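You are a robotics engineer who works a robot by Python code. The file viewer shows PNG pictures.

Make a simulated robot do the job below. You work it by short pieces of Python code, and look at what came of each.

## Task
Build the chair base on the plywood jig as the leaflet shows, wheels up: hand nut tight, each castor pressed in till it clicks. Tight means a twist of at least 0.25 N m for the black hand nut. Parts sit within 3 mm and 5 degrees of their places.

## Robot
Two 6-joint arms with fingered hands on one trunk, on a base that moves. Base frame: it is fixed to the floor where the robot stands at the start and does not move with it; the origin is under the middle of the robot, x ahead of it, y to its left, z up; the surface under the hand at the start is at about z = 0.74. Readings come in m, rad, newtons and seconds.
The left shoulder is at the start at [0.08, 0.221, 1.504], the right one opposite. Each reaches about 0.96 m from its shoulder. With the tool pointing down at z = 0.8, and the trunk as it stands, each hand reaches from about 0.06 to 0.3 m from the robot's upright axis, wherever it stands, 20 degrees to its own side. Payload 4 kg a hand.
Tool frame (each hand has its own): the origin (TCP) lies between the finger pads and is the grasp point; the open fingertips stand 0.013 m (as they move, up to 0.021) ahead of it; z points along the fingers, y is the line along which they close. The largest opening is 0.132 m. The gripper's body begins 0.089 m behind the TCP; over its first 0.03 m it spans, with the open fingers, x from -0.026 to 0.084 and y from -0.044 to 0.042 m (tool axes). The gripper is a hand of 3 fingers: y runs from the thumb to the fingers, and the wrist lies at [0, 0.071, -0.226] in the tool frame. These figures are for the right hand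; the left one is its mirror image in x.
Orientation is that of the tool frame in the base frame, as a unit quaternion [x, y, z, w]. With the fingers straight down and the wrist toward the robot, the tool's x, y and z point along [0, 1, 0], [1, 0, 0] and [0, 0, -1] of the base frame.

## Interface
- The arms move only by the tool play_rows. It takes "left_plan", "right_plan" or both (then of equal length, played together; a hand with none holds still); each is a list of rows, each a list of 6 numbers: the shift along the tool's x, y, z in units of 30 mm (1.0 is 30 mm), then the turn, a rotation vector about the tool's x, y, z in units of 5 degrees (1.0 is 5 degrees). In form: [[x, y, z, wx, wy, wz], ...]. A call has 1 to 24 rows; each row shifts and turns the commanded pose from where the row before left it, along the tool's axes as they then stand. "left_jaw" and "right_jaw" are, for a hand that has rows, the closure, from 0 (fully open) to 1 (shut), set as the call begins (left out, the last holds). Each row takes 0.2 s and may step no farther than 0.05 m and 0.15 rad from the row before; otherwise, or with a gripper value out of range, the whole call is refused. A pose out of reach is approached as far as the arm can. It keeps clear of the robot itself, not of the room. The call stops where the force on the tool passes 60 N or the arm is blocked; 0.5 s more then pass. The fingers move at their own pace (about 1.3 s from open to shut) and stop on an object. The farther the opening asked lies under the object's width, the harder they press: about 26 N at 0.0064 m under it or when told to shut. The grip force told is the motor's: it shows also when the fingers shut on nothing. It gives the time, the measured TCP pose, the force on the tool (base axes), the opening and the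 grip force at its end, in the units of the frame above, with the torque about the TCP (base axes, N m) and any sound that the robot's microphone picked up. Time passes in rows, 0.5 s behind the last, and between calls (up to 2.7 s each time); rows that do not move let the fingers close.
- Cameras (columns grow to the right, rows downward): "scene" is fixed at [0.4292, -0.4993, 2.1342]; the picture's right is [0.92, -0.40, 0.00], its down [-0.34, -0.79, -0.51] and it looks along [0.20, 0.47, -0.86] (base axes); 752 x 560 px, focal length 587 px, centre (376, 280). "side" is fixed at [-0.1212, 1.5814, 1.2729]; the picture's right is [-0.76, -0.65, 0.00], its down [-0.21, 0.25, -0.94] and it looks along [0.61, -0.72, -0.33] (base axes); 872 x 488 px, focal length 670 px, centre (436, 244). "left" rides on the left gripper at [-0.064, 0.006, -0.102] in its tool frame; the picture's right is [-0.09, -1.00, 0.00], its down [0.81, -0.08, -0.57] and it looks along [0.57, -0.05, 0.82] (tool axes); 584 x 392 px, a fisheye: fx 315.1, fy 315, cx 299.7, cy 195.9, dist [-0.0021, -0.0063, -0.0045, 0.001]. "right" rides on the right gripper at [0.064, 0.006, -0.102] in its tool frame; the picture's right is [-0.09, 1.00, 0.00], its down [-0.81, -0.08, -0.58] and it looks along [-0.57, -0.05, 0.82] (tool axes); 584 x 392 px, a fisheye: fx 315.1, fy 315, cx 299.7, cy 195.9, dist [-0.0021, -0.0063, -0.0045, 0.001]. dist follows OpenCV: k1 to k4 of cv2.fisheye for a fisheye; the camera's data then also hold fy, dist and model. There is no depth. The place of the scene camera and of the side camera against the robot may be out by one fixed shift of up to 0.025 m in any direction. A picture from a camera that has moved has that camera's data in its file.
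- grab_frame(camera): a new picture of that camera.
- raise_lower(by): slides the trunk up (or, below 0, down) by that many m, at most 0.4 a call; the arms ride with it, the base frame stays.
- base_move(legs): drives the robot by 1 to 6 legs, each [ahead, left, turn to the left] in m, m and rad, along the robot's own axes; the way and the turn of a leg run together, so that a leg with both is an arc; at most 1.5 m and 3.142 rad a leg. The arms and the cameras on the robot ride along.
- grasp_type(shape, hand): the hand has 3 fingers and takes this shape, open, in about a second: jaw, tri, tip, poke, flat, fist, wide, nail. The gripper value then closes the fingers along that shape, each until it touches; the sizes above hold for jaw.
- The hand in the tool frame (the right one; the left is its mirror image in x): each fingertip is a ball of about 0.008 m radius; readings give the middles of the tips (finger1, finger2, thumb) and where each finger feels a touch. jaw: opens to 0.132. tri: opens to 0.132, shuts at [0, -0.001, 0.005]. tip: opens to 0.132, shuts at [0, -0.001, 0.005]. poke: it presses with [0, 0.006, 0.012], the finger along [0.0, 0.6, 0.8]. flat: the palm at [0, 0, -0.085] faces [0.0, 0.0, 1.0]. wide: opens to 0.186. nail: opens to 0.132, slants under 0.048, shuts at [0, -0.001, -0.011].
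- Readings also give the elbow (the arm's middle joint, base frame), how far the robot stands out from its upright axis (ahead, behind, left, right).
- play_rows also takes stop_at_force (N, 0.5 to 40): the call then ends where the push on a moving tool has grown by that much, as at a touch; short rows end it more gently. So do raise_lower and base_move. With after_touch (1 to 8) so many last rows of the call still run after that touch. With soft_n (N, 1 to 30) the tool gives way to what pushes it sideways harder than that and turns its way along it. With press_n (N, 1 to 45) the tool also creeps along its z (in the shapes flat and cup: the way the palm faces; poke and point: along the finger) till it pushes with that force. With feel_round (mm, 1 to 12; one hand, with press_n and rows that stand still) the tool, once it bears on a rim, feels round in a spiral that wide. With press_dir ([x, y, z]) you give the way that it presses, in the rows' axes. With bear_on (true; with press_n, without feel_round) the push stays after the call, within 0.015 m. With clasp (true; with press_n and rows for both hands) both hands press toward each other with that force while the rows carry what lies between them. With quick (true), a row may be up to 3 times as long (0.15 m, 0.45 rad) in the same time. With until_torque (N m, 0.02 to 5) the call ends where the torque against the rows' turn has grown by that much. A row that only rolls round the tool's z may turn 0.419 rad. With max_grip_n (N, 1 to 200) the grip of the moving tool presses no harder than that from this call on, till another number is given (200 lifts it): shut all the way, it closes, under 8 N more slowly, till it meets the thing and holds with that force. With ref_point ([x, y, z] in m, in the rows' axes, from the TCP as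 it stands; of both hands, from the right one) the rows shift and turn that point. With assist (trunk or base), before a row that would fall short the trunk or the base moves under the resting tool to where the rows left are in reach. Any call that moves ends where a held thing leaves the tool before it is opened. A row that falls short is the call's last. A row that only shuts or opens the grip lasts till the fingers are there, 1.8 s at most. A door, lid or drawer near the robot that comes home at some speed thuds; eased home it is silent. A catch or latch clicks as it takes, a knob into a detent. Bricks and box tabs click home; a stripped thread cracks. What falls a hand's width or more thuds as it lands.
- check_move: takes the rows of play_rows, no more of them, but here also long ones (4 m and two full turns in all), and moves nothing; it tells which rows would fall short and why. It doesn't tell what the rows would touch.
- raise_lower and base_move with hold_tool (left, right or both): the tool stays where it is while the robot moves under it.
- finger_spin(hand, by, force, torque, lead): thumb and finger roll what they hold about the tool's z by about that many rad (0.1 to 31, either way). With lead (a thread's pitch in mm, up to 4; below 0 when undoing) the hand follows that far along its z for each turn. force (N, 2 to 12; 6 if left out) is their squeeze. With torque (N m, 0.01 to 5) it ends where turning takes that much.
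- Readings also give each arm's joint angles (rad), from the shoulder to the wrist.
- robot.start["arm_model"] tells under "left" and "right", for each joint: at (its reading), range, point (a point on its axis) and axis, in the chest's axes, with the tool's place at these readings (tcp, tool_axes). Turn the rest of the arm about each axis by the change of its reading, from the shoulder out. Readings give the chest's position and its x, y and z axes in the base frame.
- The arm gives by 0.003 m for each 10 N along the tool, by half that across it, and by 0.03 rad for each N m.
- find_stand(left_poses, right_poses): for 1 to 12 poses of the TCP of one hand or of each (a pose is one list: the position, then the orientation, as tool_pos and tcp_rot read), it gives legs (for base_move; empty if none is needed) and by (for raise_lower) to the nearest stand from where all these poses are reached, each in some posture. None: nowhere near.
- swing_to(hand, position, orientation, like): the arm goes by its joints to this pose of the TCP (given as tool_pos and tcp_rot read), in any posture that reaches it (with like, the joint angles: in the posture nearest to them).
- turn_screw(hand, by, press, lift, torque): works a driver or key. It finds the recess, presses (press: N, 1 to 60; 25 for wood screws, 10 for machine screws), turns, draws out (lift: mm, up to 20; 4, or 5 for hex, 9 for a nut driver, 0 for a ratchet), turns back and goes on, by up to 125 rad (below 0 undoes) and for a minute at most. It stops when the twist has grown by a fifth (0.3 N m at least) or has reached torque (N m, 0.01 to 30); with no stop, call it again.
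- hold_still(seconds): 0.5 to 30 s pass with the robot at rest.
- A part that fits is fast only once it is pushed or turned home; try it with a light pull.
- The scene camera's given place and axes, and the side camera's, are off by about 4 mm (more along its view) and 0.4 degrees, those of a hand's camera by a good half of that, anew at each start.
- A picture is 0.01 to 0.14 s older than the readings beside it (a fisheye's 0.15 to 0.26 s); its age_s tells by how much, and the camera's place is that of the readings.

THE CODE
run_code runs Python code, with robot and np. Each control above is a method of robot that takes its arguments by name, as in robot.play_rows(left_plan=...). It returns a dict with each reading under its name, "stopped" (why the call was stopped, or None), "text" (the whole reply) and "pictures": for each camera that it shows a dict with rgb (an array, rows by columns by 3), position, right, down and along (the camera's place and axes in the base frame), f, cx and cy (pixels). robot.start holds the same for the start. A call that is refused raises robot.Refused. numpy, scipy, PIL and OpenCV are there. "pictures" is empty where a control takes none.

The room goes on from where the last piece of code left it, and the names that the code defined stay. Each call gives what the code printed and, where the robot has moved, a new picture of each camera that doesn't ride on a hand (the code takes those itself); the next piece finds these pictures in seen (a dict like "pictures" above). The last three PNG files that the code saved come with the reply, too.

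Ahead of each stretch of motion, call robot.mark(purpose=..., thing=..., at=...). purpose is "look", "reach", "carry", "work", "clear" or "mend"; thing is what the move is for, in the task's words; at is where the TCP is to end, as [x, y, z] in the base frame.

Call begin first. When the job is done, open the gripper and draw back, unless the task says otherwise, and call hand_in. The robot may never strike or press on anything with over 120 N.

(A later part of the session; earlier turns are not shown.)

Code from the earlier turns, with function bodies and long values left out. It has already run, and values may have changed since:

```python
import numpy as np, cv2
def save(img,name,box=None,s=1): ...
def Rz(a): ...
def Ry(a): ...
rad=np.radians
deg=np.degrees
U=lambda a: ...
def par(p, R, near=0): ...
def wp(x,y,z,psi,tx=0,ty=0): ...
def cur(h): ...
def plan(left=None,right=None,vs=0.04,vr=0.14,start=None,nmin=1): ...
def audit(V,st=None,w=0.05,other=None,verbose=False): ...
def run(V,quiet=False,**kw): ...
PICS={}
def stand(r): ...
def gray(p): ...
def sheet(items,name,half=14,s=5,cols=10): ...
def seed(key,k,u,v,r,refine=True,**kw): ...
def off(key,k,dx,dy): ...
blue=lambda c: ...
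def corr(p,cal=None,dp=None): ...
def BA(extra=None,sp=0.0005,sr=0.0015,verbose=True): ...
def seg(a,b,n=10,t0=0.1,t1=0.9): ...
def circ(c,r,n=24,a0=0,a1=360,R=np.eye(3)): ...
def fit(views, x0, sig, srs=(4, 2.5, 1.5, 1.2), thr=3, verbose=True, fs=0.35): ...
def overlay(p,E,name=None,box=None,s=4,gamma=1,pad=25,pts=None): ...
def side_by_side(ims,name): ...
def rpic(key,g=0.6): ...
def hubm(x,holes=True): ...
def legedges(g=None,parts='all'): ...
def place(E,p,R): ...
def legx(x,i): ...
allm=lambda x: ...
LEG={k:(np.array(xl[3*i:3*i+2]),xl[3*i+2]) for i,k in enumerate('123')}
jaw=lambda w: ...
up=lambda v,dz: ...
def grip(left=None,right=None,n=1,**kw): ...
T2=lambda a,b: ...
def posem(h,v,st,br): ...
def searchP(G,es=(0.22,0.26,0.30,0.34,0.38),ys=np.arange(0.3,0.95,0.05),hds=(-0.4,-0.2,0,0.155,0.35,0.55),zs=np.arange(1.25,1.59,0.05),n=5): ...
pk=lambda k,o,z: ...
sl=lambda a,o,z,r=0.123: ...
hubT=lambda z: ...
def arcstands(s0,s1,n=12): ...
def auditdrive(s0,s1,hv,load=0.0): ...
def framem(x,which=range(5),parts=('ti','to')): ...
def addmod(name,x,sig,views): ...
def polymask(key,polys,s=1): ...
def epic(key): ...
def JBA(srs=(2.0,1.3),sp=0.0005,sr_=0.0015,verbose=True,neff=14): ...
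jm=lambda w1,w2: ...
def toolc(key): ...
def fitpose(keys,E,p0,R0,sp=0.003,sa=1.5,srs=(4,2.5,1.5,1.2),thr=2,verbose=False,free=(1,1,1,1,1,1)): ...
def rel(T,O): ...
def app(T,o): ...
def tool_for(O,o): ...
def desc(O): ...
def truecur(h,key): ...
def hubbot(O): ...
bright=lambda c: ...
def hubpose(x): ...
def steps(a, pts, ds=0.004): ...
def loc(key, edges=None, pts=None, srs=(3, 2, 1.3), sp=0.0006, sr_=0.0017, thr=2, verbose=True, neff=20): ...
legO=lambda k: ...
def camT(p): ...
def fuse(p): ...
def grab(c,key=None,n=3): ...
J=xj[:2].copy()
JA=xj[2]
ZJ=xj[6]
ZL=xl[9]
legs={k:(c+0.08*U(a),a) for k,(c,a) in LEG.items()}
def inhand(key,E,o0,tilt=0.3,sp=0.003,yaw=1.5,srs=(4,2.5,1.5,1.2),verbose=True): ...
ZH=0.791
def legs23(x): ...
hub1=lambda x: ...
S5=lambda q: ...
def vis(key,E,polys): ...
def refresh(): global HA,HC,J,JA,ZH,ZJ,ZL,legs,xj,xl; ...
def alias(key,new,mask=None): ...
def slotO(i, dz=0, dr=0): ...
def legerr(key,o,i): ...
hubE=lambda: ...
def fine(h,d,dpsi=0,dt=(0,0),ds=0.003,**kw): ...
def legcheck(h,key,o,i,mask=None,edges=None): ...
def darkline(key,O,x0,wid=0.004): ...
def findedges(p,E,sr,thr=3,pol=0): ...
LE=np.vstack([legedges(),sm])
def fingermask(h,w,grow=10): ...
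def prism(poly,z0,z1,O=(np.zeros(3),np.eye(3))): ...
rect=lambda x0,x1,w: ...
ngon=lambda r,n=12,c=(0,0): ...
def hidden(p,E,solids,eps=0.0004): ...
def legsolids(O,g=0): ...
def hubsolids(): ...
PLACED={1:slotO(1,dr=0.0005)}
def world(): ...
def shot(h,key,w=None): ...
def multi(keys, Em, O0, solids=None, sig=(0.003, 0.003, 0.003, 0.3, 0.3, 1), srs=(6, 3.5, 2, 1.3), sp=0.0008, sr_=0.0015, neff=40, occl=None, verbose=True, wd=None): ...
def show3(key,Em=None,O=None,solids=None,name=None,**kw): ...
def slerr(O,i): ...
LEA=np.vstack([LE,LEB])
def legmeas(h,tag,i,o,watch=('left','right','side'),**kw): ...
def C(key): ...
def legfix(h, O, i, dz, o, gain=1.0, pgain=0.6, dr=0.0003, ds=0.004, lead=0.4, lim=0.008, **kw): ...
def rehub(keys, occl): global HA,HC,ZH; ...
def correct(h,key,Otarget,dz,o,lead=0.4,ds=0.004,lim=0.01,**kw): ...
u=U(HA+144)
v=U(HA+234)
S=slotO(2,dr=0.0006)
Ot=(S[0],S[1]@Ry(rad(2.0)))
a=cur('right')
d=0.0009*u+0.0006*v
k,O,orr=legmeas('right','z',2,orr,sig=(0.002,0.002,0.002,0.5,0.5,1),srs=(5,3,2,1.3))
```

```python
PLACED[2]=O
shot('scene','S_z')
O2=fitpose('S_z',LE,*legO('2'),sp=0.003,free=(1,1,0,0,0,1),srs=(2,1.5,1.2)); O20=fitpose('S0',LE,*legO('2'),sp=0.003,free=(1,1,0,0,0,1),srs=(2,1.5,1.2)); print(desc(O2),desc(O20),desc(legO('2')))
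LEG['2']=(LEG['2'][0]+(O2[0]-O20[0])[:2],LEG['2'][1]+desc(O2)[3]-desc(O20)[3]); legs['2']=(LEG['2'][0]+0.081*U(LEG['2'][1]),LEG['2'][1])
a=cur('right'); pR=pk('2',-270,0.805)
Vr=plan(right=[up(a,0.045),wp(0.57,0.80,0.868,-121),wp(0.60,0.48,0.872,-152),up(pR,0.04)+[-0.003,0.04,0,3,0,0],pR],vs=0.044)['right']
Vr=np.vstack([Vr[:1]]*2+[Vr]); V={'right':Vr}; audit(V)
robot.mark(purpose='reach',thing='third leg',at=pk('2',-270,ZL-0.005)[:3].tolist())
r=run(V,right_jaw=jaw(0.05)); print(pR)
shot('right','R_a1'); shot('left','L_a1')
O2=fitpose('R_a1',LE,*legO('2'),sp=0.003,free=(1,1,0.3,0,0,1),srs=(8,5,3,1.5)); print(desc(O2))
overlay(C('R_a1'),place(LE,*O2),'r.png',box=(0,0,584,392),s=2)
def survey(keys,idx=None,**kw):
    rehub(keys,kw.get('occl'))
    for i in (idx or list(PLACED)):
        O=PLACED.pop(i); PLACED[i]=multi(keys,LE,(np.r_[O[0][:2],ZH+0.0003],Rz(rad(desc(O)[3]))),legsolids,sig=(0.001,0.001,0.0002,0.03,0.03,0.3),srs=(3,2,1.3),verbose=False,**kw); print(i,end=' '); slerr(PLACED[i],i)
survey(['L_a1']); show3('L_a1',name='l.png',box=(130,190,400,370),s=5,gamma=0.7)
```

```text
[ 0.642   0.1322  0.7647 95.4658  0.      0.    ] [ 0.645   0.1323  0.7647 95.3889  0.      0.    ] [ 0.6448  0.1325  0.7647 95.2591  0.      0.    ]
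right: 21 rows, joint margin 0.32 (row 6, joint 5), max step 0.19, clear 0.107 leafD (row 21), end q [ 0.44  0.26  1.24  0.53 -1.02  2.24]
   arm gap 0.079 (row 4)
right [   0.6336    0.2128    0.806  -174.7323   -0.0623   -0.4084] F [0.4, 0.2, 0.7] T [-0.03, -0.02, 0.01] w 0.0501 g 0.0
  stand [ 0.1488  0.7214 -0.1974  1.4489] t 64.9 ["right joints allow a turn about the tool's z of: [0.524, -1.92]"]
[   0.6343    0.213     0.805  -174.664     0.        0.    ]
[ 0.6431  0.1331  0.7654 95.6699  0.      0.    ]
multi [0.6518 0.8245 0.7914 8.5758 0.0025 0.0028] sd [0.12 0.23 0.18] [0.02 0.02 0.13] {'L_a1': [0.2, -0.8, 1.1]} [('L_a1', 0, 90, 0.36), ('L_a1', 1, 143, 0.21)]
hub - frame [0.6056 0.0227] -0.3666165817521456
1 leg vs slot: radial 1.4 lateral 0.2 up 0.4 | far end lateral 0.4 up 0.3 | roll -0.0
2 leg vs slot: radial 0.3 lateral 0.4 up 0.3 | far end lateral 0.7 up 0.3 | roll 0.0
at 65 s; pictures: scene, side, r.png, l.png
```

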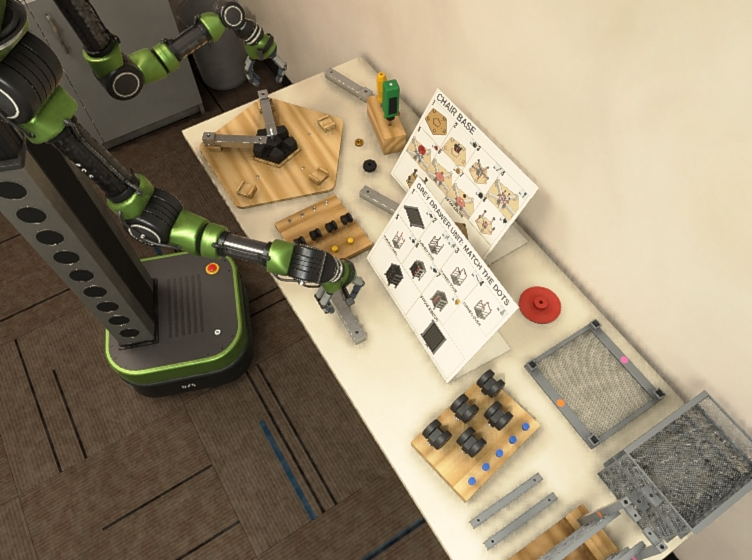

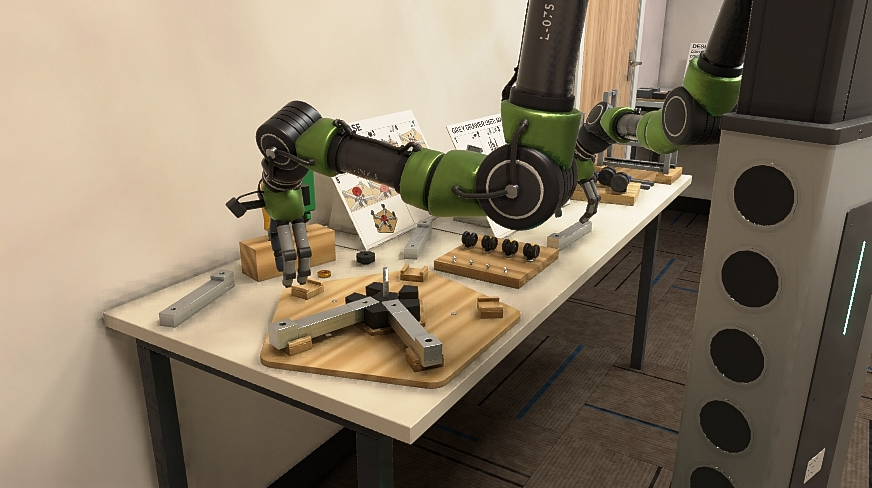

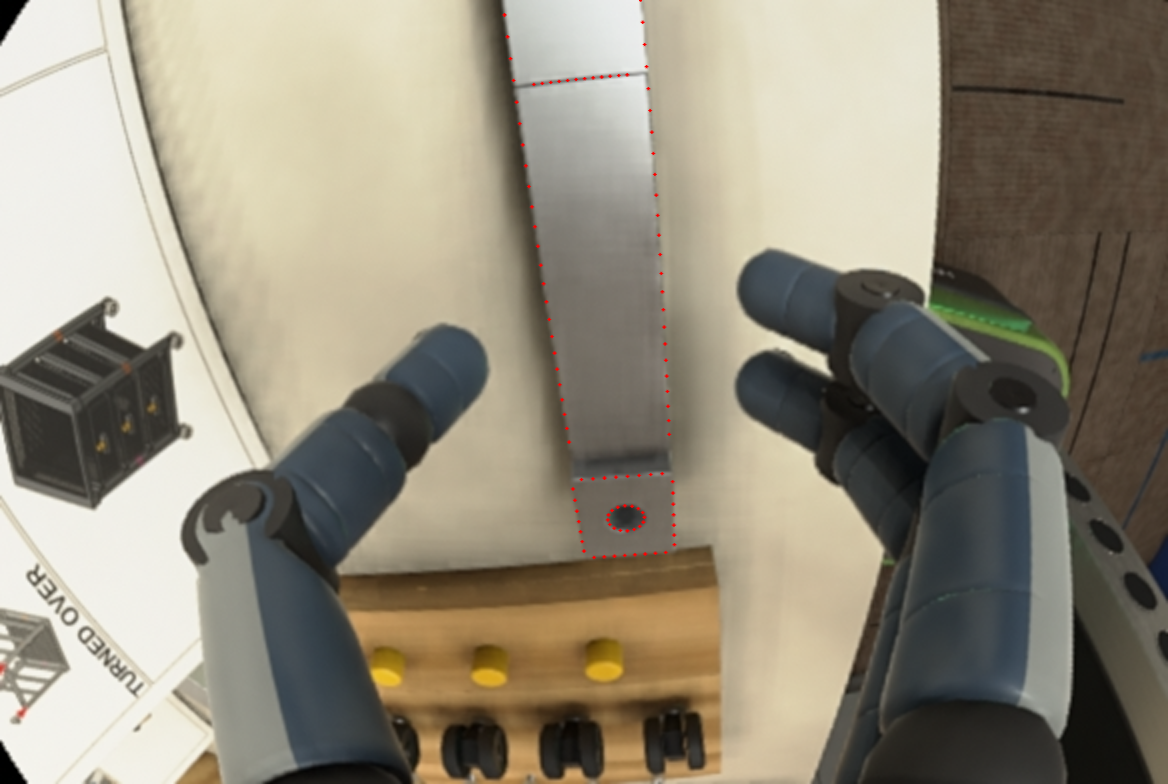

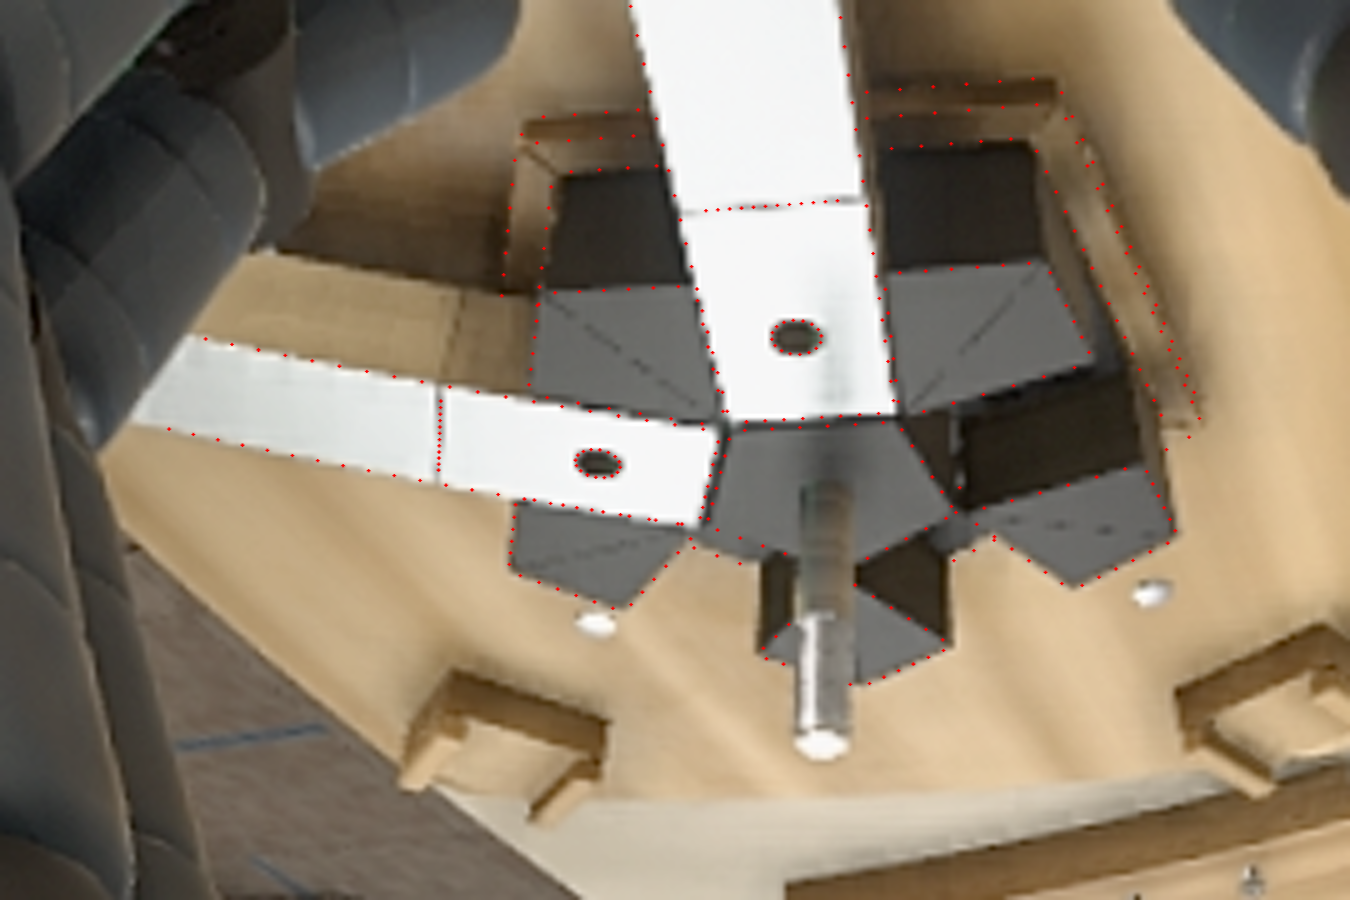

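```python
def legpick(h,key,O,o,xg=0.081,dz=-0.0048):
    a=truecur(h,key); d=desc(O); psi=d[3]+o; psi+=360*round((a[3]-psi)/360)
    g=wp(*(O[0][:2]+xg*U(d[3])),O[0][2]+dz,psi); m=g.copy(); m[2]=(a[2]+g[2])/2+0.005
    assert np.hypot(*(g-a)[:2])<0.02 and abs((g-a)[3])<12
    return plan(**{h:[m,g]},start={h:a},vs=0.014),g
V,g=legpick('right','R_a1',O2,90); r=run(V); print(g)
r=grip(right=1); shot('right','R_a2')
orr=inhand('R_a2',LE,rel(toolc('R_a2'),O2),tilt=0.15,srs=(7,4,2,1.3))
tR=par(*tool_for(slotO(3,dr=0.0003),orr),near=-45); a=cur('right'); print(tR)
V=plan(right=[up(a,0.05),wp(0.62,0.27,0.868,-162),wp(0.56,0.52,0.875,-100),up(tR,0.08)+[-0.015,-0.035,0,-8,0,0],up(tR,0.05)+[-0.001,-0.001,0,0,0,0],up(tR,0.034)],vs=0.04,vr=0.145); audit(V); print(V['right'][:,:4].round(3))
```

```text
right [   0.6349    0.2148    0.7595 -174.2469   -0.0081    0.1618] F [0.3, -0.1, -0.1] T [0.0, 0.02, 0.02] w 0.0501 g 0.1
  stand [ 0.1489  0.7214 -0.1974  1.4489] t 66.5 ["right joints allow a turn about the tool's z of: [0.524, -1.222]"]
[   0.6351    0.2137    0.7606 -174.3301    0.        0.    ]
right [   0.6357    0.2142    0.7596 -174.2469   -0.0081    0.1618] F [0.8, 0.0, -0.5] T [-0.01, -0.02, -0.02] w 0.0265 g 26.5
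  stand [ 0.1491  0.7213 -0.1974  1.4489] t 68.2 ["right joints allow a turn about the tool's z of: [0.524, -1.222]", 'right_touch: [[0.0123, 0.0155, 0.0053], [-0.0115, 0.0165, 0.0045], [-0.0003, -0.0138, 0.0036]]']
  tips [[0.0123, 0.0223, 0.0051], [-0.0115, 0.0216, 0.0047], [0.0002, -0.0193, 0.0025]]
in hand R_a2 [82.4  1.8 -6.4] [-0.08 -0.15  0.03] world [ 0.6424  0.1325  0.7654 95.7042 -0.0655 -0.1548]
[  0.5615   0.7372   0.785  -45.0233  -0.0102  -0.0386]
right: 21 rows, joint margin 0.15 (row 19, joint 4), max step 0.15, clear 0.086 leafD (row 0), end q [-0.63  0.25  1.3   0.66 -1.78  1.29]
   arm gap 0.165 (row 20)
[[   0.636    0.214    0.76  -174.247]
 [   0.636    0.214    0.773 -174.247]
 [   0.636    0.214    0.801 -174.247]
 [   0.632    0.225    0.836 -171.83 ]
 [   0.625    0.253    0.861 -165.899]
 [   0.616    0.286    0.869 -158.186]
 [   0.606    0.32     0.871 -150.305]
 [   0.597    0.352    0.872 -142.424]
 [   0.588    0.384    0.873 -134.543]
 [   0.58     0.415    0.874 -126.662]
 [   0.573    0.446    0.875 -118.781]
 [   0.566    0.477    0.875 -110.9  ]
 [   0.561    0.508    0.875 -103.019]
 [   0.558    0.539    0.875  -95.138]
 [   0.555    0.569    0.874  -87.257]
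 [   0.552    0.599    0.873  -79.376]
 [   0.549    0.63     0.872  -71.495]
 [   0.548    0.66     0.87   -63.614]
 [   0.547    0.691    0.866  -55.733]
 [   0.553    0.723    0.855  -48.07 ]
 [   0.561    0.737    0.832  -45.023]
 [   0.561    0.737    0.819  -45.023]]
at 68 s; pictures: scene, side
```

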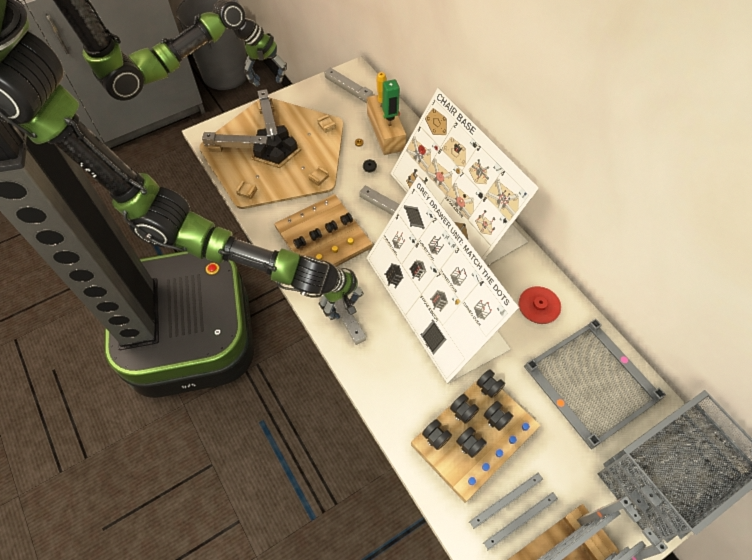

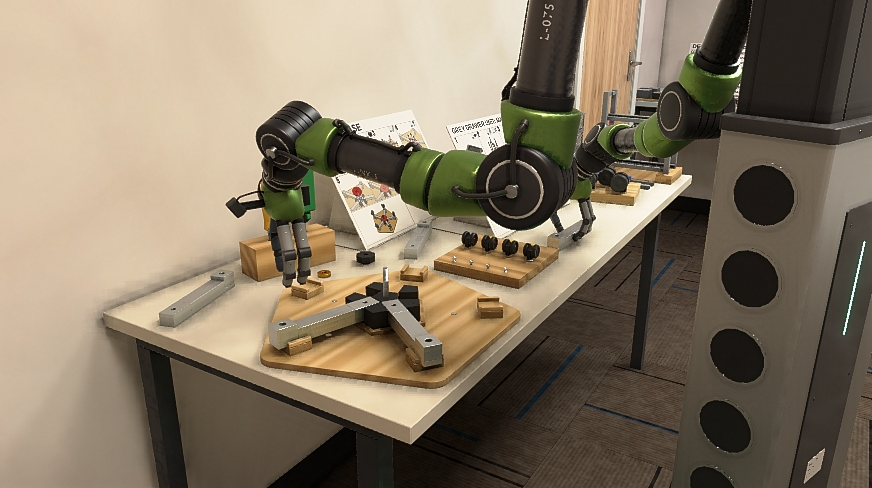

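```python
robot.mark(purpose='carry',thing='third leg',at=tR[:3].tolist())
r=run(V); print(up(tR,0.034))
shot('right','R_a3'); orr=inhand('R_a3',LE,orr,tilt=0.3,srs=(8,4,2,1.3))
k,O,orr=legmeas('right','a3',3,orr); print(orr[0])
show3('L_a3',LEA,O,legsolids,'l.png',box=(130,200,400,392),s=5,gamma=0.7); show3('R_a3',LEA,O,legsolids,'r.png',box=(0,0,584,392),s=2.4,gamma=0.7); show3('D_a3',LEA,O,legsolids,'a.png',box=(330,260,530,380),s=7)
```

```text
right [  0.5612   0.7381   0.8182 -45.0776  -0.168   -0.1935] F [0.1, -0.7, -1.7] T [0.0, -0.02, 0.03] w 0.0263 g 25.9
  stand [ 0.1502  0.7217 -0.1974  1.4499] t 73.5 ["right joints allow a turn about the tool's z of: [1.571, -0.524]", 'right_touch: [[0.0116, 0.0167, 0.0042], [-0.0113, 0.0157, 0.0054], [-0.0007, -0.0142, 0.0022]]']
[  0.5615   0.7372   0.819  -45.0233  -0.0102  -0.0386]
in hand R_a3 [82.3  2.2 -5.1] [-0.14 -0.66  0.16] world [   0.6217    0.794     0.8237 -135.0602    0.6316    0.4925]
multi [   0.6209    0.7964    0.8251 -134.9314    0.9111   -0.136 ] sd [0.08 0.1  0.14] [0.15 0.15 0.04] {'L_a3': [0.2, -0.3, -0.2], 'R_a3': [-0.6, 2.3, 0.9]} [('L_a3', 0, 441, 0.29), ('L_a3', 1, 155, 0.17), ('R_a3', 0, 60, 0.19), ('R_a3', 1, 90, 0.22), ('D_a3', 1, 175, 0.26)]
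leg vs slot: radial -1.2 lateral -1.7 up 33.8 | far end lateral -1.2 up 35.3 | roll -0.7
[ 0.0824  0.0023 -0.0053]
at 74 s; pictures: scene, side, l.png, r.png, a.png
```

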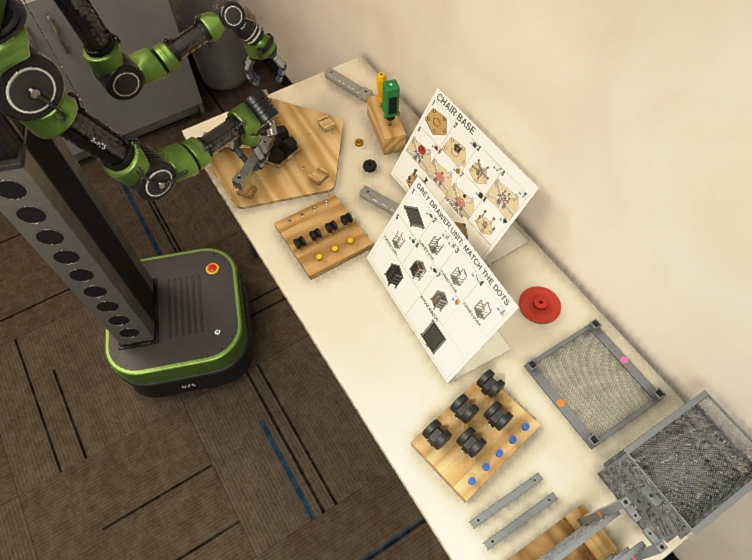

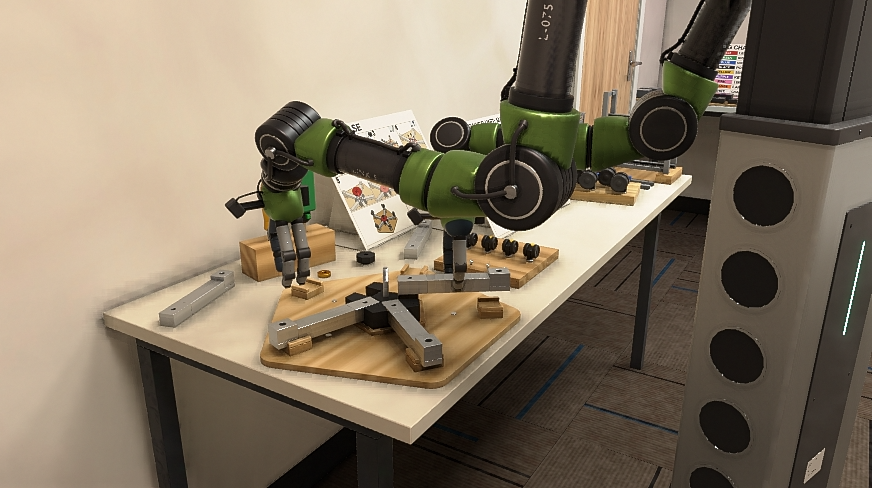

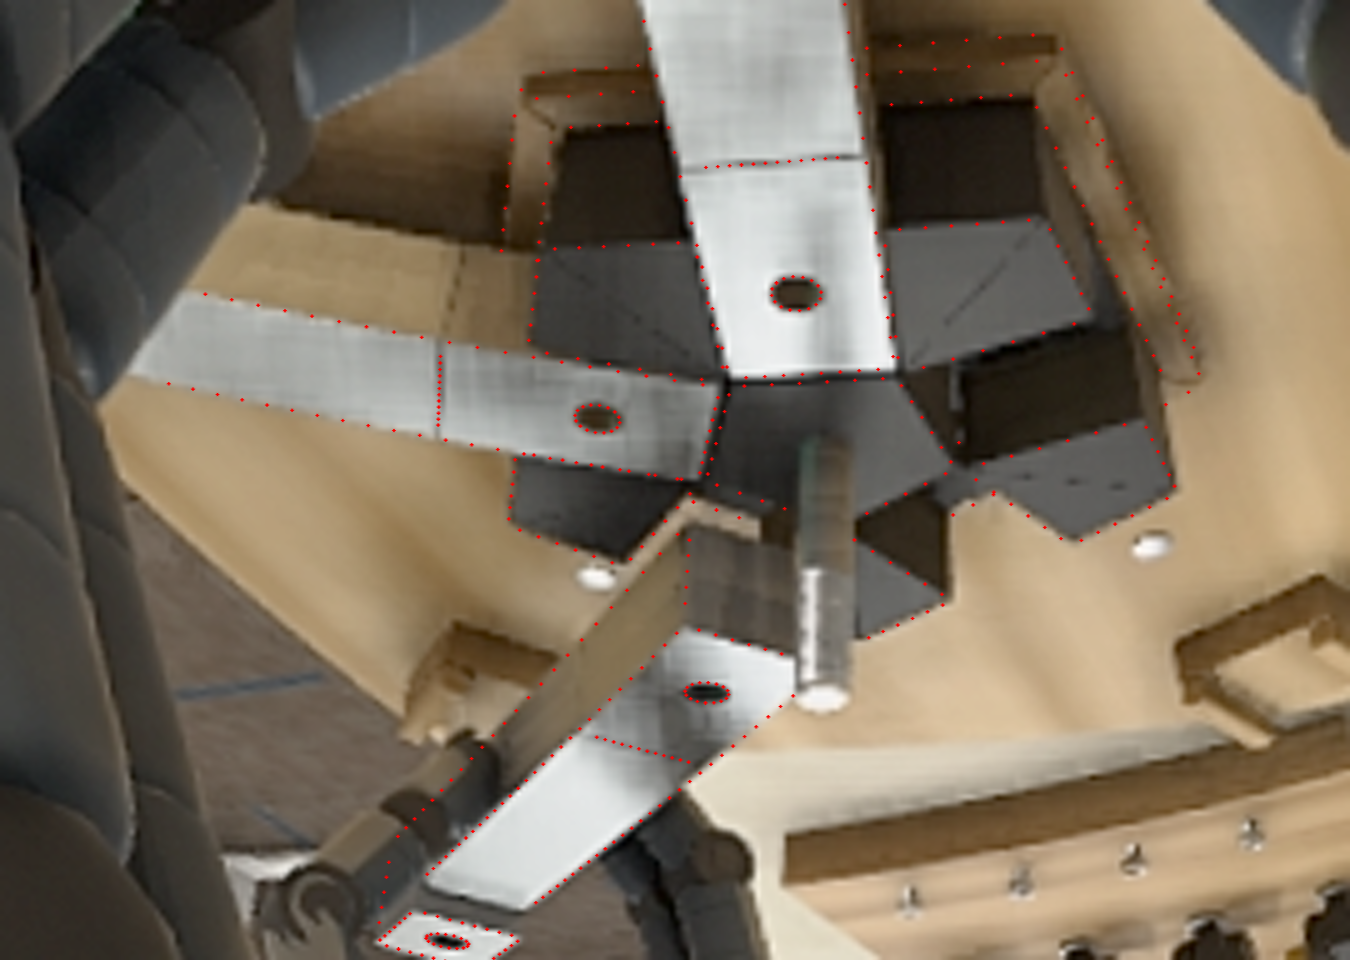

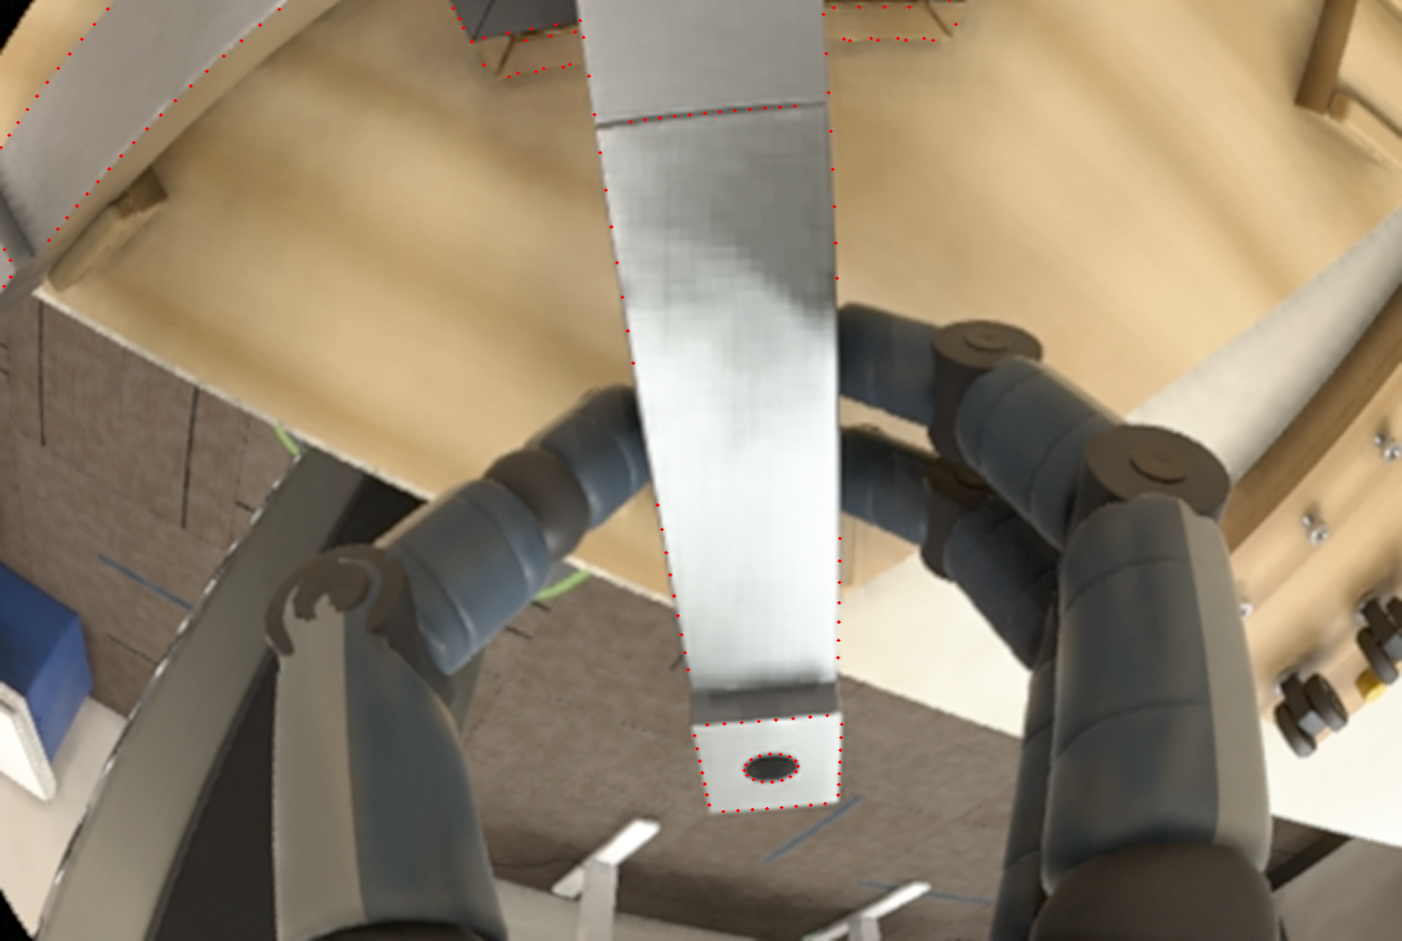

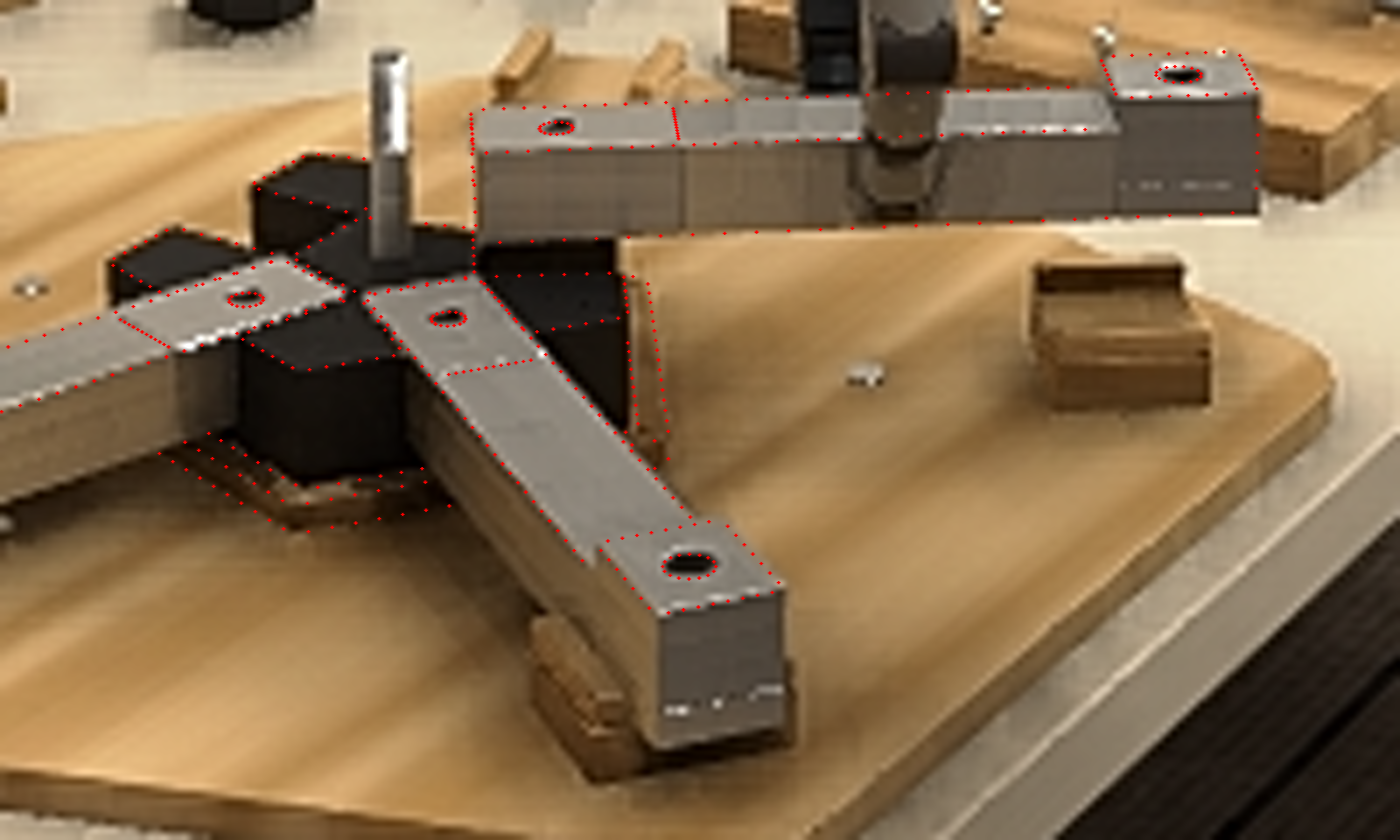

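```python
def legshift(h,O,i,dz,dr=0.0004,gain=1.0,yawgain=0.0,ds=0.005,lead=0.4,**kw):
    S=slotO(i,dr=dr); e=rel(S,O); bot=e[0]+e[1]@[0,0,-0.016]; a=cur(h)
    yaw=-yawgain*deg(np.arctan2(e[1][1,0],e[1][0,0])); d=-gain*(S[1]@[bot[0],bot[1],0])+S[1]@[0,rad(yaw)*0.081,0]; d[2]=dz-e[0][2]
    print('shift',(d*1e3).round(1),round(yaw,2)); assert np.hypot(*d[:2])<0.008 and abs(d[2])<0.04 and abs(yaw)<2
    b=a+np.r_[d,yaw,0,0]; m=b.copy(); m[2]=a[2]+lead*d[2]
    return run({h:steps(a,[m,b],ds)},**kw)
r=legshift('right',O,3,0.026)
k,O,orr=legmeas('right','a4',3,orr); print(orr[0])
```

```text
shift [ 0.3 -2.4 -7.8] -0.0
right [  0.5623   0.7355   0.8121 -45.2273  -0.2741  -0.2368] F [-0.4, 0.1, -1.6] T [0.0, 0.0, 0.0] w 0.0263 g 26.2
  stand [ 0.1503  0.7216 -0.1974  1.4499] t 74.3 ["right joints allow a turn about the tool's z of: [1.571, -0.524]", 'right_touch: [[0.0121, 0.0168, 0.005], [-0.0123, 0.0157, 0.0045], [0.0001, -0.0141, 0.0031]]']
multi [   0.6221    0.7918    0.8195 -135.0449    1.3239   -0.4451] sd [0.09 0.11 0.17] [0.15 0.15 0.04] {'L_a4': [0.1, -0.6, -0.0], 'R_a4': [-0.8, 0.6, 2.4]} [('L_a4', 0, 440, 0.28), ('L_a4', 1, 159, 0.22), ('R_a4', 0, 50, 0.28), ('R_a4', 1, 93, 0.24), ('D_a4', 1, 174, 0.69)]
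leg vs slot: radial 1.1 lateral 2.4 up 28.2 | far end lateral 2.6 up 29.9 | roll -1.3
[ 0.0824  0.0024 -0.0058]
at 74 s; pictures: scene, side
```

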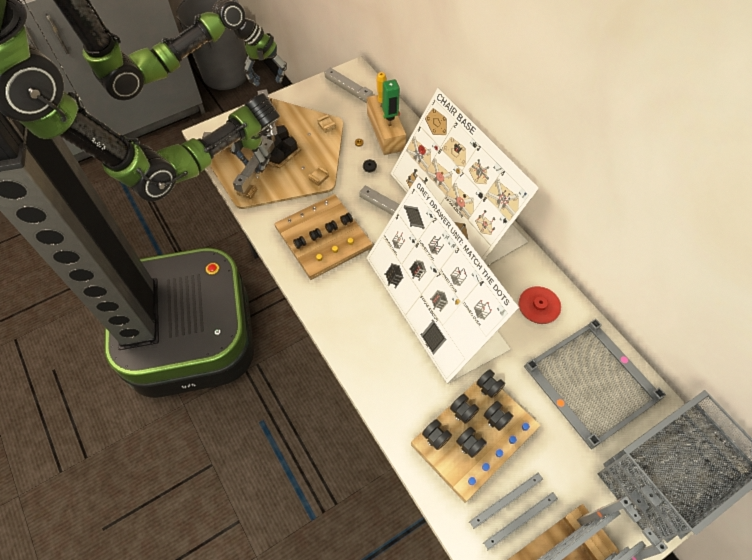

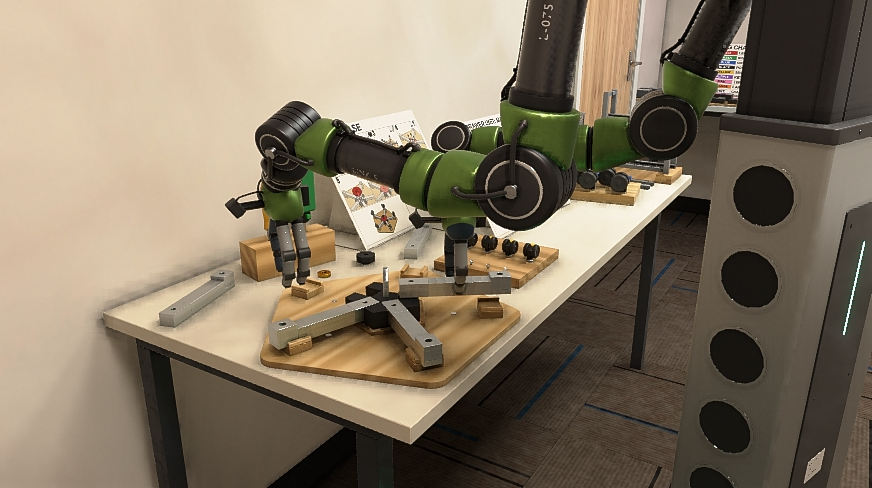

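```python
k,O5,o5=legmeas('right','a5',3,orr); print(o5[0])
for c in 'LRD': print(c,np.abs(PICS[c+'_a5']['rgb'].astype(float)-PICS[c+'_a4']['rgb']).mean())
print(PICS['R_a3']['tool'][0],PICS['R_a4']['tool'][0],PICS['R_a5']['tool'][0])
O6=multi(['L_a5','R_a5','D_a5'],LEA,(O5[0]+[-0.001,0.0015,-0.0015],O5[1]),legsolids,srs=(2,1.3)); slerr(O6,3)
show3('L_a5',LEA,O5,legsolids,'l.png',box=(190,260,330,392),s=8,gamma=0.7); show3('R_a5',LEA,O5,legsolids,'r.png',box=(0,0,584,160),s=2.6,gamma=0.7); show3('D_a5',LEA,O5,legsolids,'a.png',box=(370,260,530,330),s=9)
```

```text
multi [   0.6221    0.7918    0.8195 -135.0676    1.5385   -0.6874] sd [0.09 0.11 0.17] [0.15 0.15 0.04] {'L_a5': [0.2, -0.6, 0.0], 'R_a5': [-0.8, 0.6, 2.4]} [('L_a5', 0, 441, 0.28), ('L_a5', 1, 158, 0.19), ('R_a5', 0, 50, 0.28), ('R_a5', 1, 92, 0.25), ('D_a5', 1, 172, 0.66)]
leg vs slot: radial 1.1 lateral 2.4 up 28.2 | far end lateral 2.6 up 29.9 | roll -1.6
[ 0.0824  0.0024 -0.0058]
L 4.988546617277048
R 0.6861094609076507
D 0.48469381360605607
[0.5617 0.7375 0.8189] [0.5629 0.7347 0.8116] [0.5629 0.7347 0.8116]
multi [   0.6219    0.792     0.8195 -135.2722    1.8005   -0.6664] sd [0.11 0.12 0.2 ] [0.15 0.15 0.06] {'L_a5': [0.2, -0.5, 0.1], 'R_a5': [0.7, -0.8, 2.9]} [('L_a5', 0, 443, 0.27), ('L_a5', 1, 156, 0.18), ('R_a5', 0, 46, 0.15), ('R_a5', 1, 48, 0.25), ('D_a5', 1, 175, 0.66)]
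leg vs slot: radial 1.1 lateral 2.2 up 28.2 | far end lateral 1.7 up 30.4 | roll -1.7
at 74 s; pictures: l.png, r.png, a.png
```

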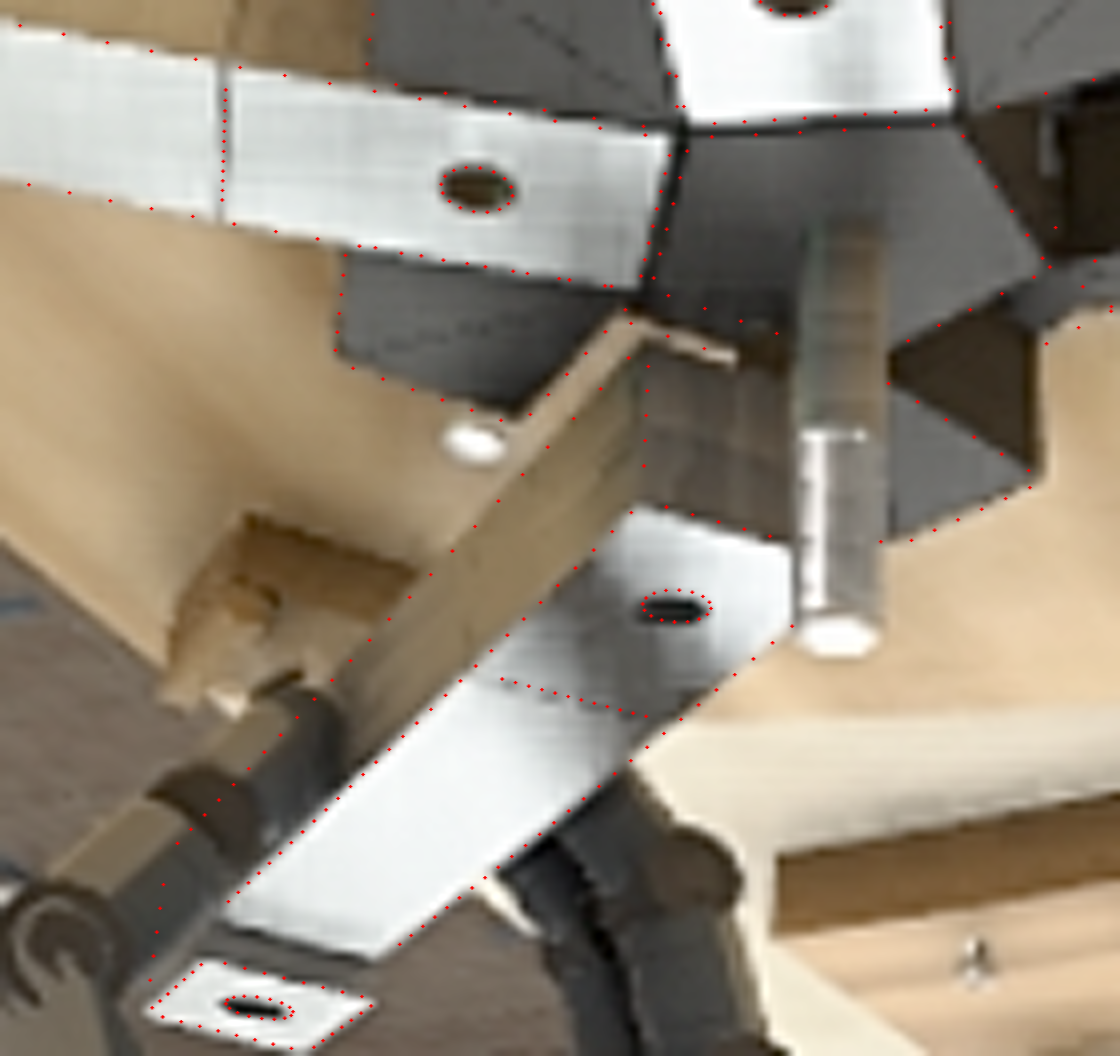

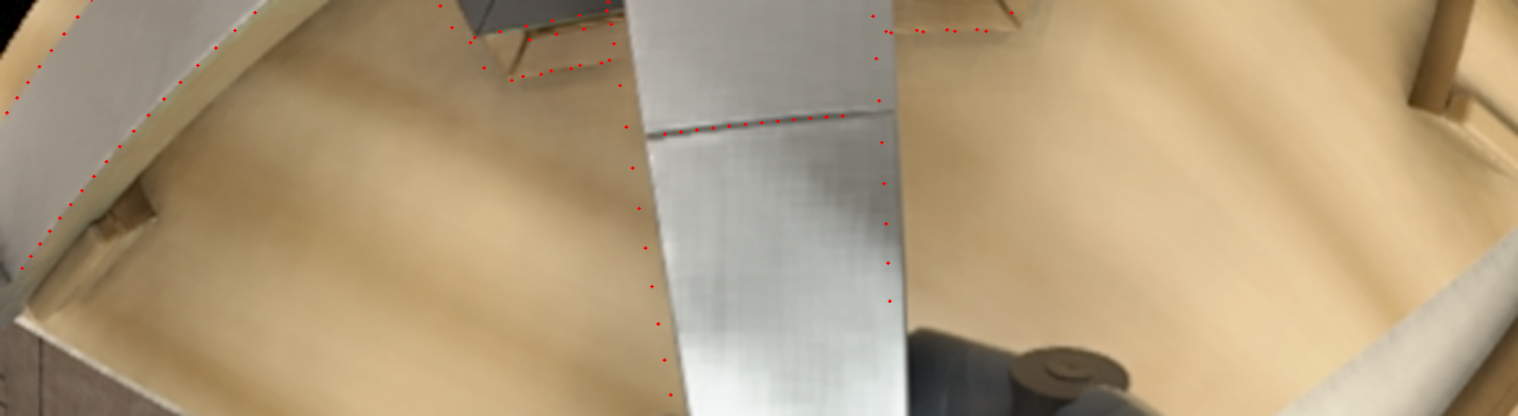

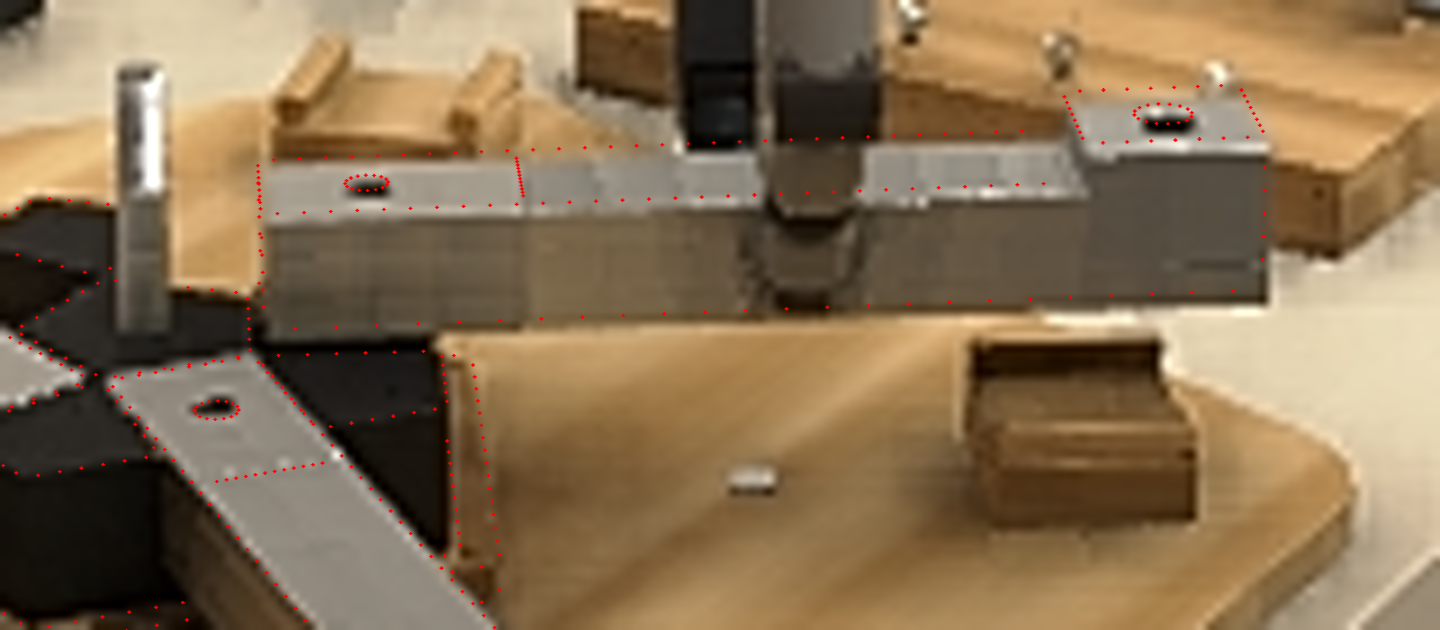

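```python
def restm(x,i):
    r0,r1,w,zt,wi,zr=x[:6]; O=(np.r_[J,ZJ],Rz(rad(JA+72*i))); E=[seg([r0,-w,0],[r0,w,0],12),seg([r0,-wi,zt],[r0,wi,zt],10),seg([r1,-wi,zt],[r1,wi,zt],8)]
    for k in(1,-1): E+=[seg([r0,k*w,0],[r0,k*w,zt],6),seg([r0,k*w,0],[r1,k*w,0],8),seg([r1,k*w,0],[r1,k*w,zt],4)]
    return place(np.vstack(E),*O)
xr=[0.160,0.200,0.021,0.012,0.016,0.018]
multi(['L_a5','R_a5','D_a5'],LEA,O5,legsolids)
RE=lambda x:np.vstack([restm(x,i) for i in range(5)])
side_by_side([overlay(C('R_a5'),RE(xr),box=(500,0,584,100),s=7,gamma=0.8),overlay(C('L_a5'),RE(xr),box=(350,300,420,360),s=11,gamma=0.8)],'a.png')
side_by_side([overlay(C('D0'),RE(xr),box=(465,285,515,330),s=12),overlay(C('Rr'),RE(xr),box=(500,0,584,100),s=7,gamma=0.8)],'b.png')
show3('R_a5',LEA,O5,legsolids,'r.png',box=(160,0,420,70),s=6,gamma=0.7)
```

```text
multi [   0.6221    0.7918    0.8195 -135.0698    1.6171   -0.7653] sd [0.09 0.1  0.17] [0.15 0.15 0.04] {'L_a5': [0.2, -0.6, 0.0], 'R_a5': [-0.8, 0.6, 2.4]} [('L_a5', 0, 441, 0.28), ('L_a5', 1, 159, 0.19), ('R_a5', 0, 50, 0.27), ('R_a5', 1, 92, 0.27), ('D_a5', 1, 171, 0.65)]
at 74 s; pictures: a.png, b.png, r.png
```

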